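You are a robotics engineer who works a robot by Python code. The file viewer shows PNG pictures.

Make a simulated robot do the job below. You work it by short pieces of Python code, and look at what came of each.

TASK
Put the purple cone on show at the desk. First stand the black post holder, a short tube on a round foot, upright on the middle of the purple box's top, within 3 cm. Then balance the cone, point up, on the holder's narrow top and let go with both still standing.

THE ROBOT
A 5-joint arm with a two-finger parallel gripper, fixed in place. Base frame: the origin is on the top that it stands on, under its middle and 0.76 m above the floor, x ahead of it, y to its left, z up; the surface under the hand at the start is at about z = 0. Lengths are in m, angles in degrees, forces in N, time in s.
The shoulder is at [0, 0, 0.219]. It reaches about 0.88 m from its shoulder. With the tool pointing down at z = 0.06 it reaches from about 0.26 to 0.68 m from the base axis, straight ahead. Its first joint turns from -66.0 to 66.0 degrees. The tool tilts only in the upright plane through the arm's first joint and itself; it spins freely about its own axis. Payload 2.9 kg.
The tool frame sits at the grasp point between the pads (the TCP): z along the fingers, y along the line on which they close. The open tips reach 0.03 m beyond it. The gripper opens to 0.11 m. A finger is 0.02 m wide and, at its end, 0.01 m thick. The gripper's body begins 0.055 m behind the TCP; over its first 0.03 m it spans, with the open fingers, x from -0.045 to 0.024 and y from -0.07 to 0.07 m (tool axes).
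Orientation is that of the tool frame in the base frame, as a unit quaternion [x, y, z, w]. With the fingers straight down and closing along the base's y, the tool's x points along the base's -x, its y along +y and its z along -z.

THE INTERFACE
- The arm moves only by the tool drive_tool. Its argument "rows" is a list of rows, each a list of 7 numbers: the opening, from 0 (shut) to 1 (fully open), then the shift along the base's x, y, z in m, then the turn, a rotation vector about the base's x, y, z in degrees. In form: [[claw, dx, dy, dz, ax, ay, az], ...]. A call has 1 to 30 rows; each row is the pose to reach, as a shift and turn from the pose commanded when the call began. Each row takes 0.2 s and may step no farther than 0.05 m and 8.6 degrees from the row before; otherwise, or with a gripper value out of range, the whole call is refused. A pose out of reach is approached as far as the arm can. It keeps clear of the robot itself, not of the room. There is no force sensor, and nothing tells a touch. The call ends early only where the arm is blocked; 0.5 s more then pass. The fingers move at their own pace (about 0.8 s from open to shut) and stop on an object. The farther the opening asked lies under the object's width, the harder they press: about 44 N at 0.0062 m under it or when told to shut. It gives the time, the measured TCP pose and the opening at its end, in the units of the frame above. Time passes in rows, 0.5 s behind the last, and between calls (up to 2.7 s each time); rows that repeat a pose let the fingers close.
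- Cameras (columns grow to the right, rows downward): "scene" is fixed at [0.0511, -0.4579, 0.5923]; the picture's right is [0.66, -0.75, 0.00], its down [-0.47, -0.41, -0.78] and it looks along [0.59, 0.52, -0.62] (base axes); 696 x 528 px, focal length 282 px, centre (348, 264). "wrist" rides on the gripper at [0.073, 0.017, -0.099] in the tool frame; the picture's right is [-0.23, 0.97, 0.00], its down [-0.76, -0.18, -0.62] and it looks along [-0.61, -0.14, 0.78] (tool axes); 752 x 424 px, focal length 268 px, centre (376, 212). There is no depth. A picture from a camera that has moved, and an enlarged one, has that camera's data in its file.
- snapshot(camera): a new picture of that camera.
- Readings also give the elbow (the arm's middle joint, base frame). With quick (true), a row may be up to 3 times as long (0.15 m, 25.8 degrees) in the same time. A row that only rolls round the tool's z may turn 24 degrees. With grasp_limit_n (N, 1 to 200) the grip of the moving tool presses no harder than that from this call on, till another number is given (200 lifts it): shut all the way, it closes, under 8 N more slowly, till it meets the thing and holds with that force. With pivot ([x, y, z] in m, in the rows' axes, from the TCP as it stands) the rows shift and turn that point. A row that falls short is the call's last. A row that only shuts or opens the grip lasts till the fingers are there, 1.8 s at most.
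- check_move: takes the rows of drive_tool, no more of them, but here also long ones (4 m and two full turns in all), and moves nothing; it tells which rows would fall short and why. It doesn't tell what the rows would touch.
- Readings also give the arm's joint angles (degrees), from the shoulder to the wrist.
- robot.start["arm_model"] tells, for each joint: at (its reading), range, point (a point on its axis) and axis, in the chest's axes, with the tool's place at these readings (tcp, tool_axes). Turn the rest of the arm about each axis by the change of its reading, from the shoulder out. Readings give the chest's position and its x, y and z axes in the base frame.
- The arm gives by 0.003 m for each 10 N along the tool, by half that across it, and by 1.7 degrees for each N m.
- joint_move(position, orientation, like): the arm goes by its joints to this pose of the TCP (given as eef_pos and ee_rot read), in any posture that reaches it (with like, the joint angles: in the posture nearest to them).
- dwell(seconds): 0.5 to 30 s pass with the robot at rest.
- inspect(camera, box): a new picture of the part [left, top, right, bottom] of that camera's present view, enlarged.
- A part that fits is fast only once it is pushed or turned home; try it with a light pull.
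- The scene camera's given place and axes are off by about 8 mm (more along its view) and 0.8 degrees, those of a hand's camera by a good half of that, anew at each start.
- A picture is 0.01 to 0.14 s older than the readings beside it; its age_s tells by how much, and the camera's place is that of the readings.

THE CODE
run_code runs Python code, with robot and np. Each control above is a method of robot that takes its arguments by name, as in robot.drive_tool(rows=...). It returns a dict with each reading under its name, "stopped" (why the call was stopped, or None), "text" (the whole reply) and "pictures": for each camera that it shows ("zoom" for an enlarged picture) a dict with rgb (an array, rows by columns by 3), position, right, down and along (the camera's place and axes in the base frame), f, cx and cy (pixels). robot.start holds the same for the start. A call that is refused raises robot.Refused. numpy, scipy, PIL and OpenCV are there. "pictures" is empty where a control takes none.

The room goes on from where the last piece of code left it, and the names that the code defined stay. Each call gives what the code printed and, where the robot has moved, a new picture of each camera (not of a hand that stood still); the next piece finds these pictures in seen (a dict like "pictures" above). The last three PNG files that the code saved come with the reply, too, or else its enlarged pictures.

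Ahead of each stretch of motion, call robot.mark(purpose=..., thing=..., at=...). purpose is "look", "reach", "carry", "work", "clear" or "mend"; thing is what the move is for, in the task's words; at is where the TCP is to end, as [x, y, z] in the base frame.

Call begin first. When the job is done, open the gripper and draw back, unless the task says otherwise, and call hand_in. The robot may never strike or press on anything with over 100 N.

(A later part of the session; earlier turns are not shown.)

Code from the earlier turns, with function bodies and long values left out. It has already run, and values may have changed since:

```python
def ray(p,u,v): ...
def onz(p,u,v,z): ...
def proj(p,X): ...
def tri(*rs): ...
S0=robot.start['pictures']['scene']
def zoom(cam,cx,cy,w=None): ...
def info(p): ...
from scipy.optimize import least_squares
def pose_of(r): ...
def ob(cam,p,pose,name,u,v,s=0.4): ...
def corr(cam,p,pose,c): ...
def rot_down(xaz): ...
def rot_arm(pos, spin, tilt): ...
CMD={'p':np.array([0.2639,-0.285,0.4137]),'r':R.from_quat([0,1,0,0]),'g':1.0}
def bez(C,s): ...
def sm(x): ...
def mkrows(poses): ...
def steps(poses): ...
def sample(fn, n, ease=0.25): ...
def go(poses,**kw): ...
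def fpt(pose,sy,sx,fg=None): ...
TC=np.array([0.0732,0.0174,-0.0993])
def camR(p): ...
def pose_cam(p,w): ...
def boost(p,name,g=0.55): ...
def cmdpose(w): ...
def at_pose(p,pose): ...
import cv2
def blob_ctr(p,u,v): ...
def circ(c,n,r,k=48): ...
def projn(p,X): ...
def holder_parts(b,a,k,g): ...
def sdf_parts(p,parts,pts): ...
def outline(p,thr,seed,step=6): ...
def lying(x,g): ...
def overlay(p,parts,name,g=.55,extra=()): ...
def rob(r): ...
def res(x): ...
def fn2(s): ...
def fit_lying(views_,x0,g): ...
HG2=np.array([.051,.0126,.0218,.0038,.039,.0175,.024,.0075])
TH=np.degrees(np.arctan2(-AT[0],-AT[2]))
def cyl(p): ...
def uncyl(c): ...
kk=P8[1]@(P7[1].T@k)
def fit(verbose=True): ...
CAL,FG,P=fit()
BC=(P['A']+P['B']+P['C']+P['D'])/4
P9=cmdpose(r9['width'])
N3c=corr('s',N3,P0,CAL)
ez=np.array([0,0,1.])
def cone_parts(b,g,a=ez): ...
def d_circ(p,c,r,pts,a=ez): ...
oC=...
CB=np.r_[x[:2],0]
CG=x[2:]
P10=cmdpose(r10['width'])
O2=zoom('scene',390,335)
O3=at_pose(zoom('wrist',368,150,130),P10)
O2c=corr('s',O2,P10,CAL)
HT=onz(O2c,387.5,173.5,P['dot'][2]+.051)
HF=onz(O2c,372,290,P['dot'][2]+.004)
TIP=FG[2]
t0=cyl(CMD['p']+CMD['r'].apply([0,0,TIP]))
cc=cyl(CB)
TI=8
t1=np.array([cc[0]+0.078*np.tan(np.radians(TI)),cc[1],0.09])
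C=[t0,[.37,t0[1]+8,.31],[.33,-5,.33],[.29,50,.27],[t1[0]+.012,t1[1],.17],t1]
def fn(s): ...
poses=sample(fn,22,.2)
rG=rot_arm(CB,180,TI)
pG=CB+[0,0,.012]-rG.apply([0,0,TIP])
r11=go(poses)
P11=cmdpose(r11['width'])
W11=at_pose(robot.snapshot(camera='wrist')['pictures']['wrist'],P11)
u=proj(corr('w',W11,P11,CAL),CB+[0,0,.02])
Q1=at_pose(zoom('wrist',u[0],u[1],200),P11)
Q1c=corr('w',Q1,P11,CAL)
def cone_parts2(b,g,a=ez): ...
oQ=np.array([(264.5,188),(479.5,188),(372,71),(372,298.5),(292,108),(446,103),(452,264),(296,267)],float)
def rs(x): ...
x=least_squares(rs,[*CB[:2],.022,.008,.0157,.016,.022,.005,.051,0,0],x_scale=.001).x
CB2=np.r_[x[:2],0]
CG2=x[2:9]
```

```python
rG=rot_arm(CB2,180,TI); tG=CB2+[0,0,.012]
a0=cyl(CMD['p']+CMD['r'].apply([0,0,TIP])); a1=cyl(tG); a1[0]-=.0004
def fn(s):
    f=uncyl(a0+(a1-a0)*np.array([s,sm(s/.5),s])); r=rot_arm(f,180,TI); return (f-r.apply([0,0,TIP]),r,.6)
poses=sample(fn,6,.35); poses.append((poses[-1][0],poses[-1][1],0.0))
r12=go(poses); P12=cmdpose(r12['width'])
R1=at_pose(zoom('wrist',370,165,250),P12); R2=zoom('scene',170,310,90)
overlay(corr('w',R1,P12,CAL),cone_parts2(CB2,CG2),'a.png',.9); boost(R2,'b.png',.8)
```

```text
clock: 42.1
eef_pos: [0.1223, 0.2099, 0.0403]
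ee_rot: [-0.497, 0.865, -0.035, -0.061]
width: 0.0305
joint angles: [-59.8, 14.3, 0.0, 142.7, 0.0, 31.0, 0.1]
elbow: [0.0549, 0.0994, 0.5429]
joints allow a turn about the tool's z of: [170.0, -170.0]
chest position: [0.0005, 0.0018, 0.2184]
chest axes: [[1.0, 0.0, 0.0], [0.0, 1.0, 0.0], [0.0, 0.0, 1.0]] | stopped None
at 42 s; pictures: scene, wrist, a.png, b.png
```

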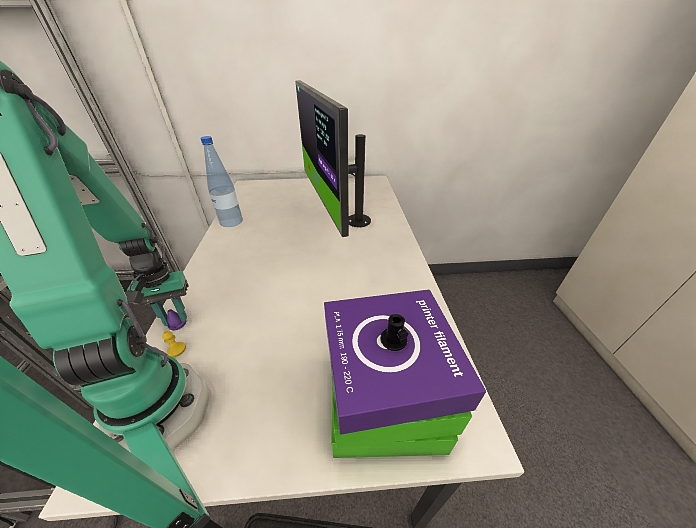

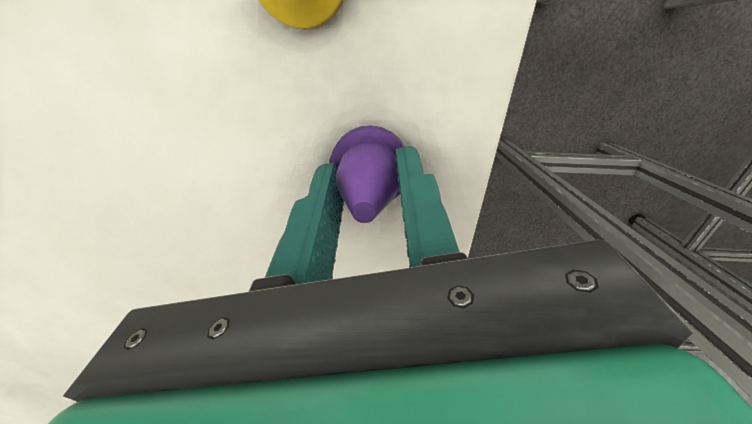

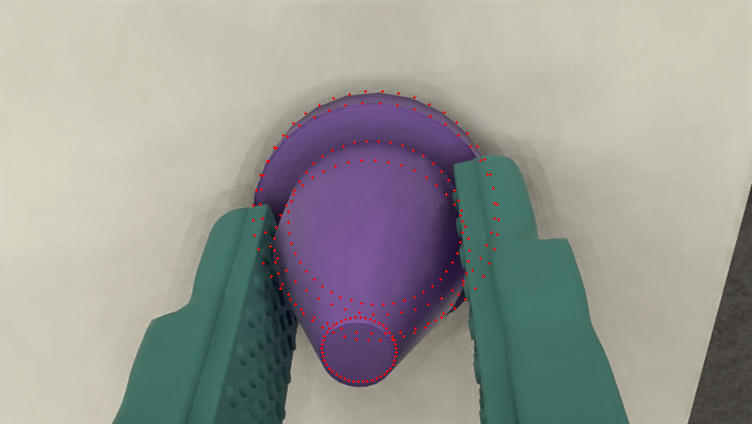

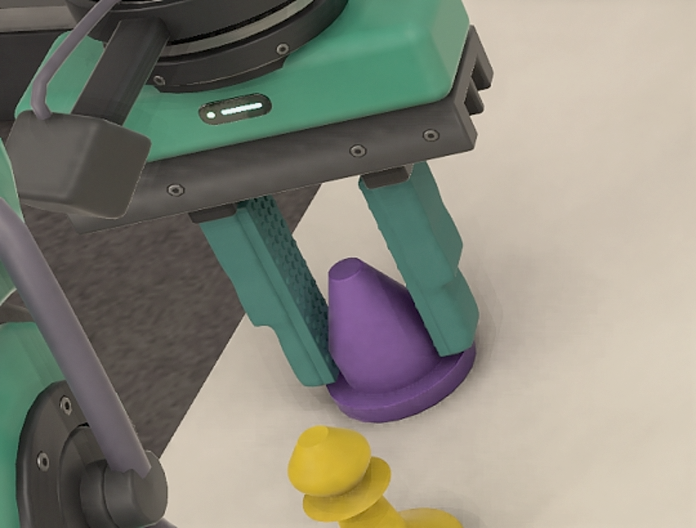

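```python
CT=P12[1].T@(CB2-P12[0]); CT[1]=0; CA=P12[1].T@ez; print(CT,CA)
HT=np.array([0.3140,-0.3210,0.2515])
c0=cyl(CMD['p']+CMD['r'].apply(CT)); c1=cyl(HT+[0,0,.015])
C=[c0,c0+[.02,0,.14],[.29,55,.28],[.36,5,.36],[.44,-40,.35],[c1[0],c1[1],.325],c1]
def fn(s):
    f=uncyl(bez(C,s)); r=rot_arm(f,180,TI); return (f-r.apply(CT),r,0.0)
poses=sample(fn,25,.22); print(steps(poses))
for p,r,g in poses[::2]: print(cyl(p+r.apply(CT)))
robot.mark(purpose='carry',thing='purple cone',at=[float(v) for v in poses[-1][0]-[0,0,.015]])
r13=go(poses); P13=cmdpose(r13['width'])
T1=at_pose(zoom('wrist',370,155,260),P13); T2=zoom('scene',397,315)
cb=P13[0]+P13[1]@CT
hp=holder_parts(HT-ez*.051,ez,kk,HG2)
overlay(corr('w',T1,P13,CAL),cone_parts2(cb,CG2),'a.png',.8,extra=hp[:1]); overlay(corr('s',T2,P13,CAL),cone_parts2(cb,CG2),'b.png',.8,extra=hp[:2])
```

```text
[-0.0021  0.      0.0409] [ 0.1392 -0.     -0.9903]
(np.float64(0.04599211308640122), np.float64(7.0470698548680515))
[ 0.2407 59.8241  0.0041]
[ 0.2457 59.6176  0.0372]
[ 0.2582 57.468   0.1021]
[ 0.281  49.332   0.1817]
[ 0.307  36.7574  0.2403]
[ 0.3328 22.7651  0.2795]
[0.3571 8.8004 0.3049]
[ 0.3801 -4.7012  0.3204]
[  0.4019 -17.6362   0.3279]
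[  0.4226 -29.9835   0.3268]
[  0.4405 -40.5599   0.3128]
[  0.4485 -45.3358   0.283 ]
[  0.449  -45.6316   0.2665]
clock: 47.5
eef_pos: [0.3163, -0.3235, 0.3077]
ee_rot: [0.386, 0.92, 0.028, -0.066]
width: 0.0305
joint angles: [45.6, 19.4, 0.0, 79.5, 0.0, 89.3, -0.1]
elbow: [0.0985, -0.0988, 0.5297]
joints allow a turn about the tool's z of: [170.0, -170.0]
chest position: [0.0005, 0.0018, 0.2184]
chest axes: [[1.0, 0.0, 0.0], [0.0, 1.0, 0.0], [0.0, 0.0, 1.0]] | stopped None
at 48 s; pictures: scene, wrist, a.png, b.png
```

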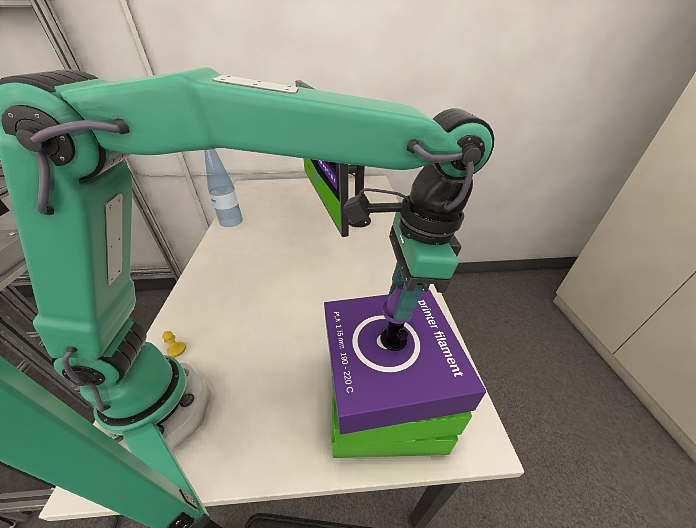

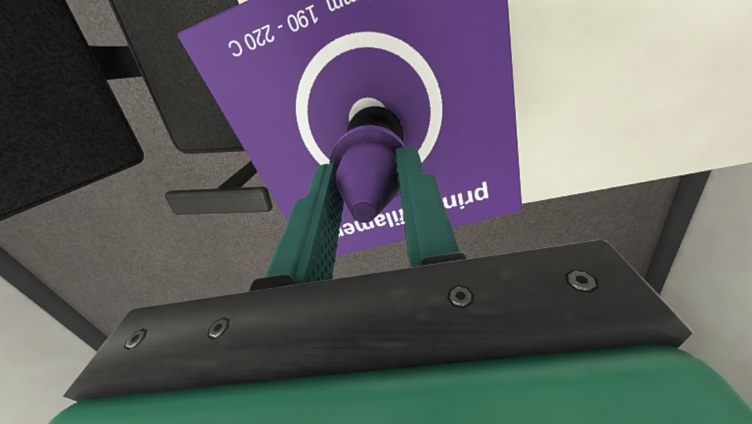

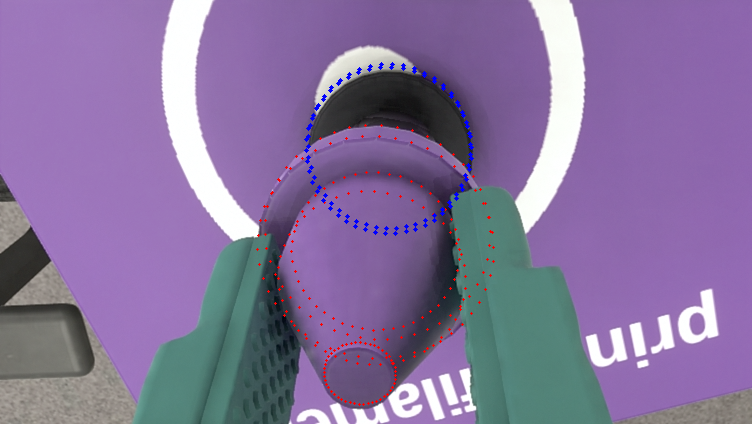

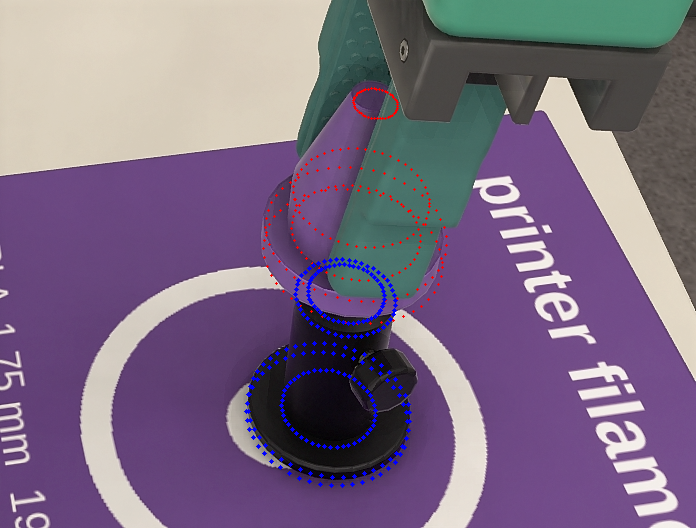

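```python
U1=zoom('scene',395,322,80); U2=at_pose(zoom('wrist',370,125,130),P13)
boost(U1,'a.png',.6); boost(U2,'b.png',.6); print(info(U1),info(U2))
```

```text
{'f': 2454.1, 'cx': -60.9, 'cy': -240.6} {'f': 1536.7, 'cx': 410.4, 'cy': 710.5}
at 48 s; pictures: a.png, b.png
```

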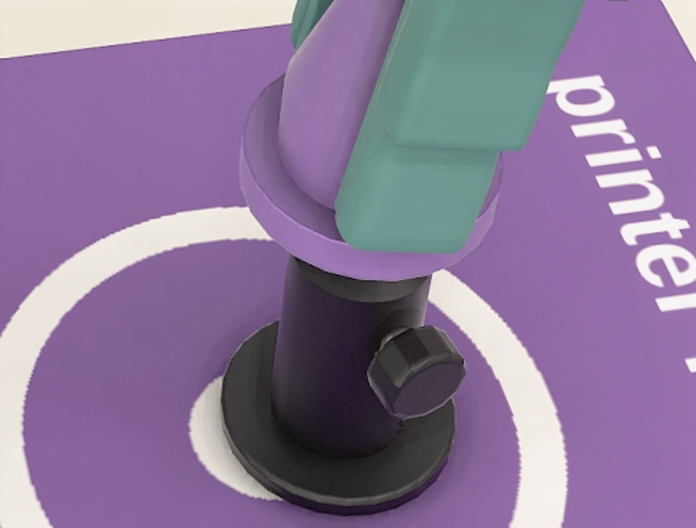

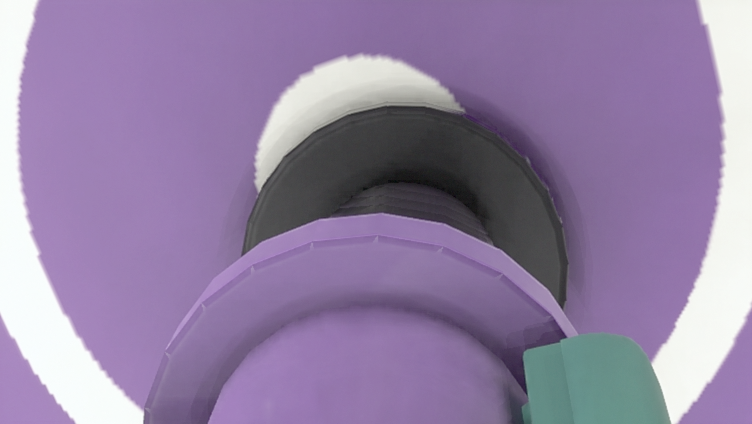

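```python
U1c=corr('s',U1,P13,CAL); U2c=corr('w',U2,P13,CAL); zb=P['dot'][2]
def rs(x):
    h=np.r_[x[:2],zb]; c=x[2:5]; rf=x[5]; tf=x[6]; L=x[7]; dw=np.r_[x[8:10],0]
    foot=[np.r_[circ(h,ez,rf),circ(h+ez*tf,ez,rf)]]; footw=[foot[0]+dw]
    fl=[np.r_[circ(c,ez,.022),circ(c+ez*.008,ez,.022)]]; flw=[fl[0]+dw]
    return np.r_[sdf_parts(U1c,foot,np.array([(220,395),(228,440),(270,493),(335,514),(400,503),(445,466),(455,430),(245,342),(277,321)],float))/1.5,
      sdf_parts(U2c,footw,np.array([(243,255),(260,190),(310,135),(410,102),(465,113),(530,163),(567,255),(565,305)],float))/1.5,
      d_circ(U2c,h+dw+ez*tf,.0126,[(360,193),(410,183),(460,198)])/2,
      sdf_parts(U1c,fl,np.array([(239,165),(245,205),(287,252),(340,275),(385,280),(440,270),(480,243),(503,180),(260,97),(283,74)],float))/1.5,
      sdf_parts(U2c,flw,np.array([(143,420),(165,352),(200,295),(250,250),(310,222),(380,213),(445,223),(505,254),(550,295),(578,335)],float))/1.5,
      sdf_parts(U1c,[np.r_[circ(h+ez*tf,ez,.0126),circ(h+ez*(L-.0015),ez,.0126)]],np.array([(273,380),(280,315),(287,258),(431,280),(425,322)],float))/1.5,
      d_circ(U1c,h+ez*(L-.0015),.0126,[(305,280),(335,297),(365,301),(400,297),(425,283)])/2,
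      d_circ(O2c,h+ez*L,.0095,[(351,172),(424,176),(387,143),(387,203)])/2,
      x[8:10]/.001,(tf-.004)/.001]
x0=np.r_[HT[:2],cb,.0218,.004,.051,0,0]
s=least_squares(rs,x0,x_scale=.001); x=s.x
print('holder',x[:2],'top z',zb+x[7],'cone base',x[2:5],'rf,tf,L',x[5:8],'wrist shift',x[8:],'\noffset',x[:2]-x[2:4],'gap',x[4]-zb-x[7])
print(np.sqrt(np.diag(np.linalg.inv(s.jac.T@s.jac))),np.round(s.fun,1))
```

```text
holder [ 0.3157 -0.3201] top z 0.25032031069599636 cone base [ 0.3147 -0.3195  0.2668] rf,tf,L [0.0218 0.0035 0.0497] wrist shift [-0.0007 -0.0016] 
offset [ 0.001  -0.0006] gap 0.016467950488018558
[0.0002 0.0001 0.0002 0.0001 0.0003 0.0001 0.0005 0.0004 0.0002 0.0002] [ 0.9 -0.4  1.5 -0.1 -1.6  0.4  0.2 -0.4 -0.4  0.1  1.4 -1.4 -0.4  0.3
 -0.5  0.1  0.4 -0.4 -0.9  0.6 -0.2  0.6  0.1 -0.6 -1.  -0.8  0.1  0.8
 -2.  -0.  -0.1  0.1 -0.2 -0.1  0.4  0.4  1.  -0.3 -0.7  0.  -0.3  0.5
  0.7  0.1  1.2  1.3  0.  -1.5 -1.2  0.2  0.2 -1.  -0.3  1.6 -0.7 -1.6
 -0.5]
at 48 s; pictures: none, as the robot has not moved
```

```python
p0=CMD['p'].copy(); d=np.array([0.001,-0.0006,-0.0167])
poses=[]
for s_,h in((.22,.5),(.55,1),(.8,1),(.93,1),(1,1)):
    p=p0+d*np.array([h,h,s_]); poses.append((p,rot_arm(p,180,TI),0.0))
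r14=go(poses); P14=cmdpose(r14['width'])
V1=zoom('scene',395,322,80); V2=at_pose(zoom('wrist',370,165,250),P14)
boost(V1,'a.png',.6); cb=P14[0]+P14[1]@CT
overlay(corr('w',V2,P14,CAL),cone_parts2(cb,CG2),'b.png',.9)
```

```text
clock: 49.0
eef_pos: [0.3166, -0.3241, 0.2897]
ee_rot: [0.385, 0.92, 0.027, -0.065]
width: 0.0305
joint angles: [45.6, 19.8, 0.0, 81.7, 0.0, 86.6, -0.1]
elbow: [0.0994, -0.1025, 0.5317]
joints allow a turn about the tool's z of: [170.0, -170.0]
chest position: [0.0005, 0.0018, 0.2184]
chest axes: [[1.0, 0.0, 0.0], [0.0, 1.0, 0.0], [0.0, 0.0, 1.0]] | stopped None
at 49 s; pictures: scene, wrist, a.png, b.png
```

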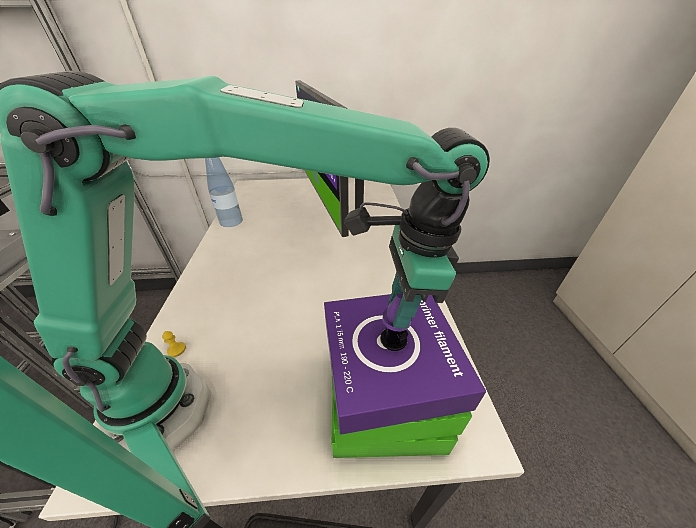

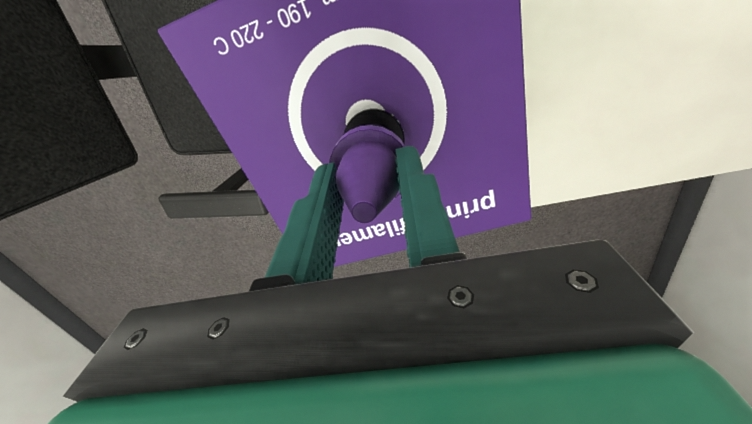

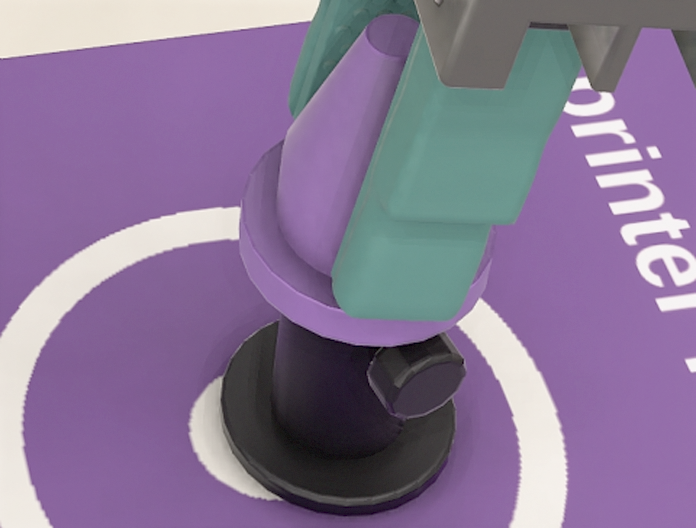

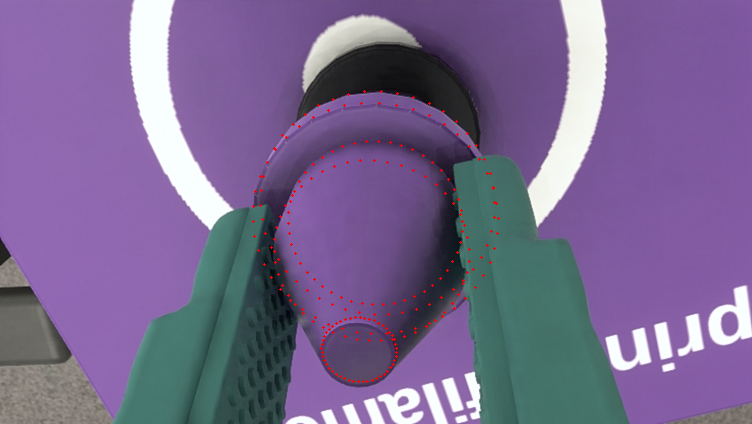

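```python
V1c=corr('s',V1,P14,CAL); hxy=x[:2].copy(); htz=zb+x[7]
oV=np.array([(239,235),(243,270),(285,318),(335,340),(380,346),(430,338),(470,312),(493,255),(258,162),(282,138)],float)
def rs2(y):
    c=np.r_[y]; return np.r_[sdf_parts(V1c,[np.r_[circ(c,ez,.022),circ(c+ez*.008,ez,.022)]],oV)/1.5,(c[:2]-hxy)/.0007]
y=least_squares(rs2,np.r_[hxy,htz],x_scale=.001).x; print('cone base',y,'holder top',hxy,htz,np.round(rs2(y),1))
```

```text
cone base [ 0.3156 -0.3202  0.2494] holder top [ 0.3157 -0.3201] 0.25032031069599636 [-0.9  1.2  0.6 -0.4 -0.4  0.1  0.1  0.3 -0.8  1.1 -0.1 -0.1]
at 49 s; pictures: none, as the robot has not moved
```

```python
p0=CMD['p'].copy(); r0=CMD['r']; p1=p0+[0,0,.125]
robot.mark(purpose='clear',thing='purple cone',at=[float(v) for v in p1])
poses=[(p0,r0,.36),(p0,r0,.62)]+sample(lambda s:(p0+(p1-p0)*s,r0,.62+.38*sm(s)),8,.35)
r15=go(poses); P15=cmdpose(r15['width'])
X1=zoom('scene',395,322,80); X2=at_pose(zoom('wrist',372,105,160),P15)
boost(X1,'a.png',.7); boost(X2,'b.png',.8)
```

```text
clock: 51.9
eef_pos: [0.3172, -0.3242, 0.4152]
ee_rot: [0.386, 0.92, 0.028, -0.064]
width: 0.1079
joint angles: [45.6, 21.6, 0.0, 58.0, 0.0, 108.4, -0.1]
elbow: [0.1064, -0.1094, 0.5255]
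joints allow a turn about the tool's z of: [170.0, -170.0]
chest position: [0.0005, 0.0018, 0.2184]
chest axes: [[1.0, 0.0, 0.0], [0.0, 1.0, 0.0], [0.0, 0.0, 1.0]] | stopped None
at 52 s; pictures: scene, wrist, a.png, b.png
```

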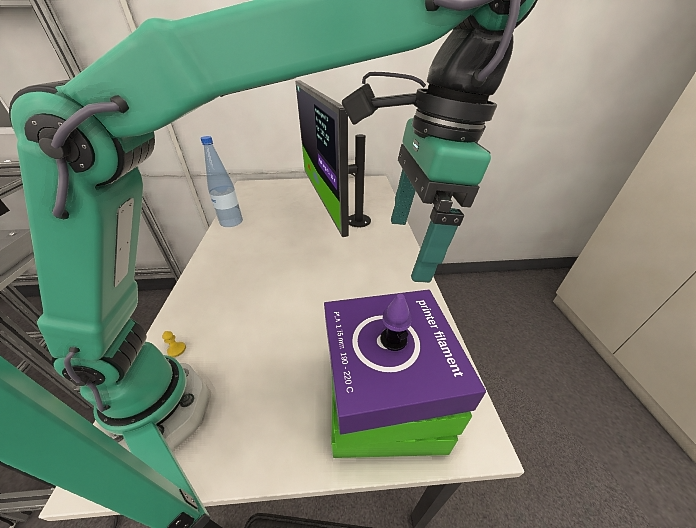

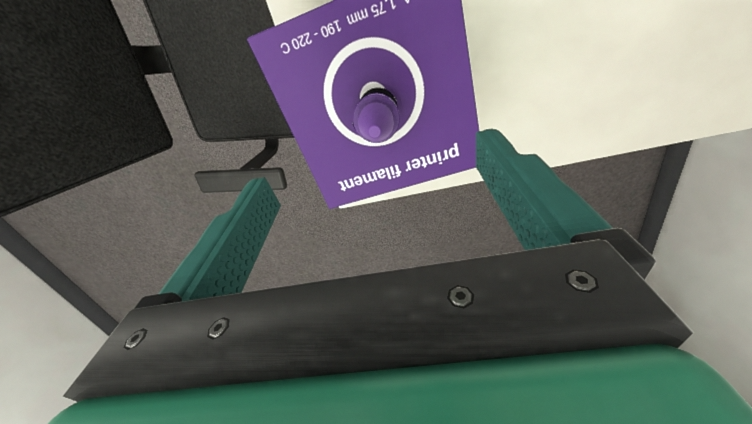

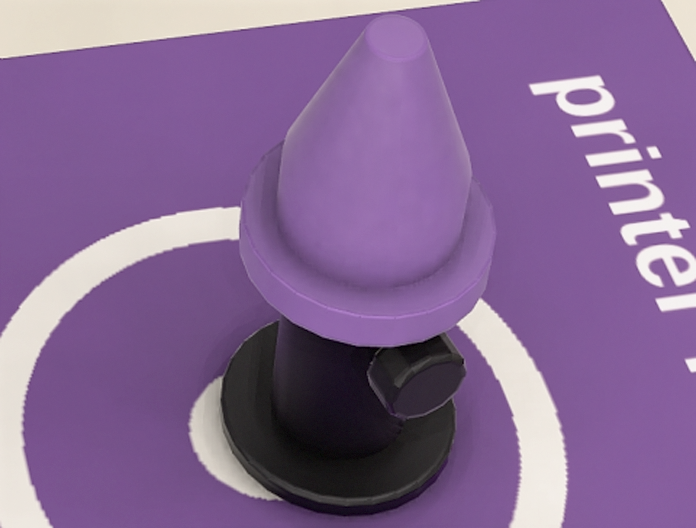

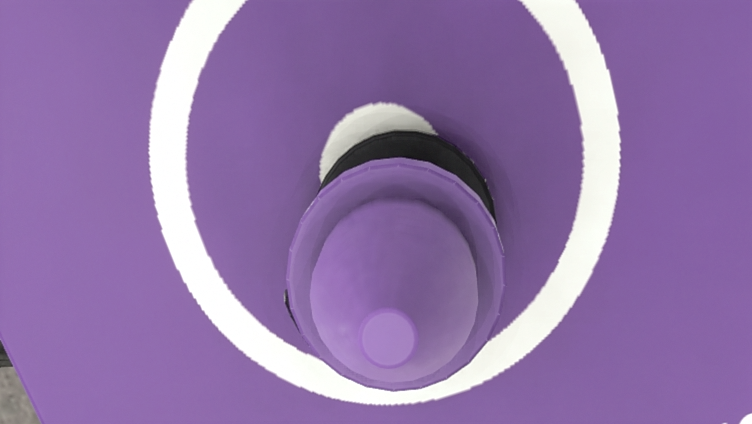

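```python
Sn=robot.snapshot(camera='scene')['pictures']['scene']; X3=zoom('scene',395,322,80)
print('stack change',np.abs(X3['rgb'].astype(int)-X1['rgb']).mean())
g0=cv2.cvtColor(S0['rgb'],cv2.COLOR_RGB2GRAY); g1=cv2.cvtColor(Sn['rgb'],cv2.COLOR_RGB2GRAY)
for n,(l,t,r_,b_) in dict(pawn=(164,332,188,358),bottle=(200,135,245,228),monitor=(305,150,345,238),boxes=(328,385,488,462)).items():
    m=cv2.matchTemplate(g1[t-6:b_+6,l-6:r_+6],g0[t:b_,l:r_],cv2.TM_CCOEFF_NORMED); _,v,_,loc=cv2.minMaxLoc(m); print(n,'shift px',loc[0]-6,loc[1]-6,round(v,3))
print('holder from box middle (m)',np.linalg.norm(hxy-BC[:2]))
```

```text
stack change 0.8003054975037733
pawn shift px 0 0 0.979
bottle shift px 0 0 0.99
monitor shift px 0 0 0.375
boxes shift px 0 0 0.998
holder from box middle (m) 0.001769684021149263
at 52 s; pictures: 099_zoom.png
```

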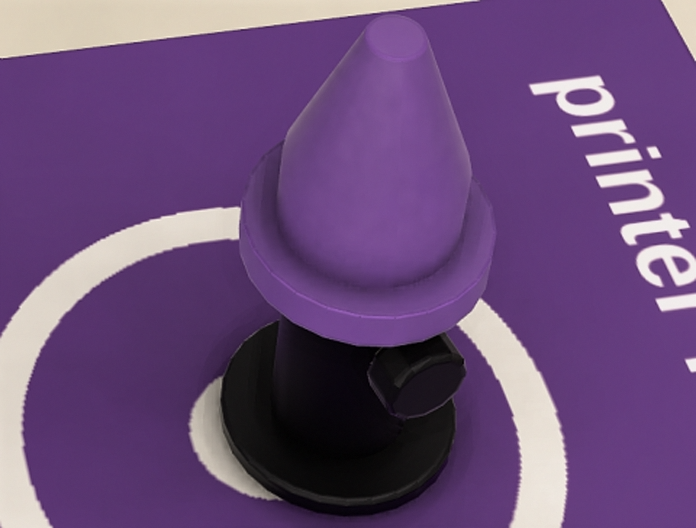

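Request:
hand_in()

```text
Handed in.
```

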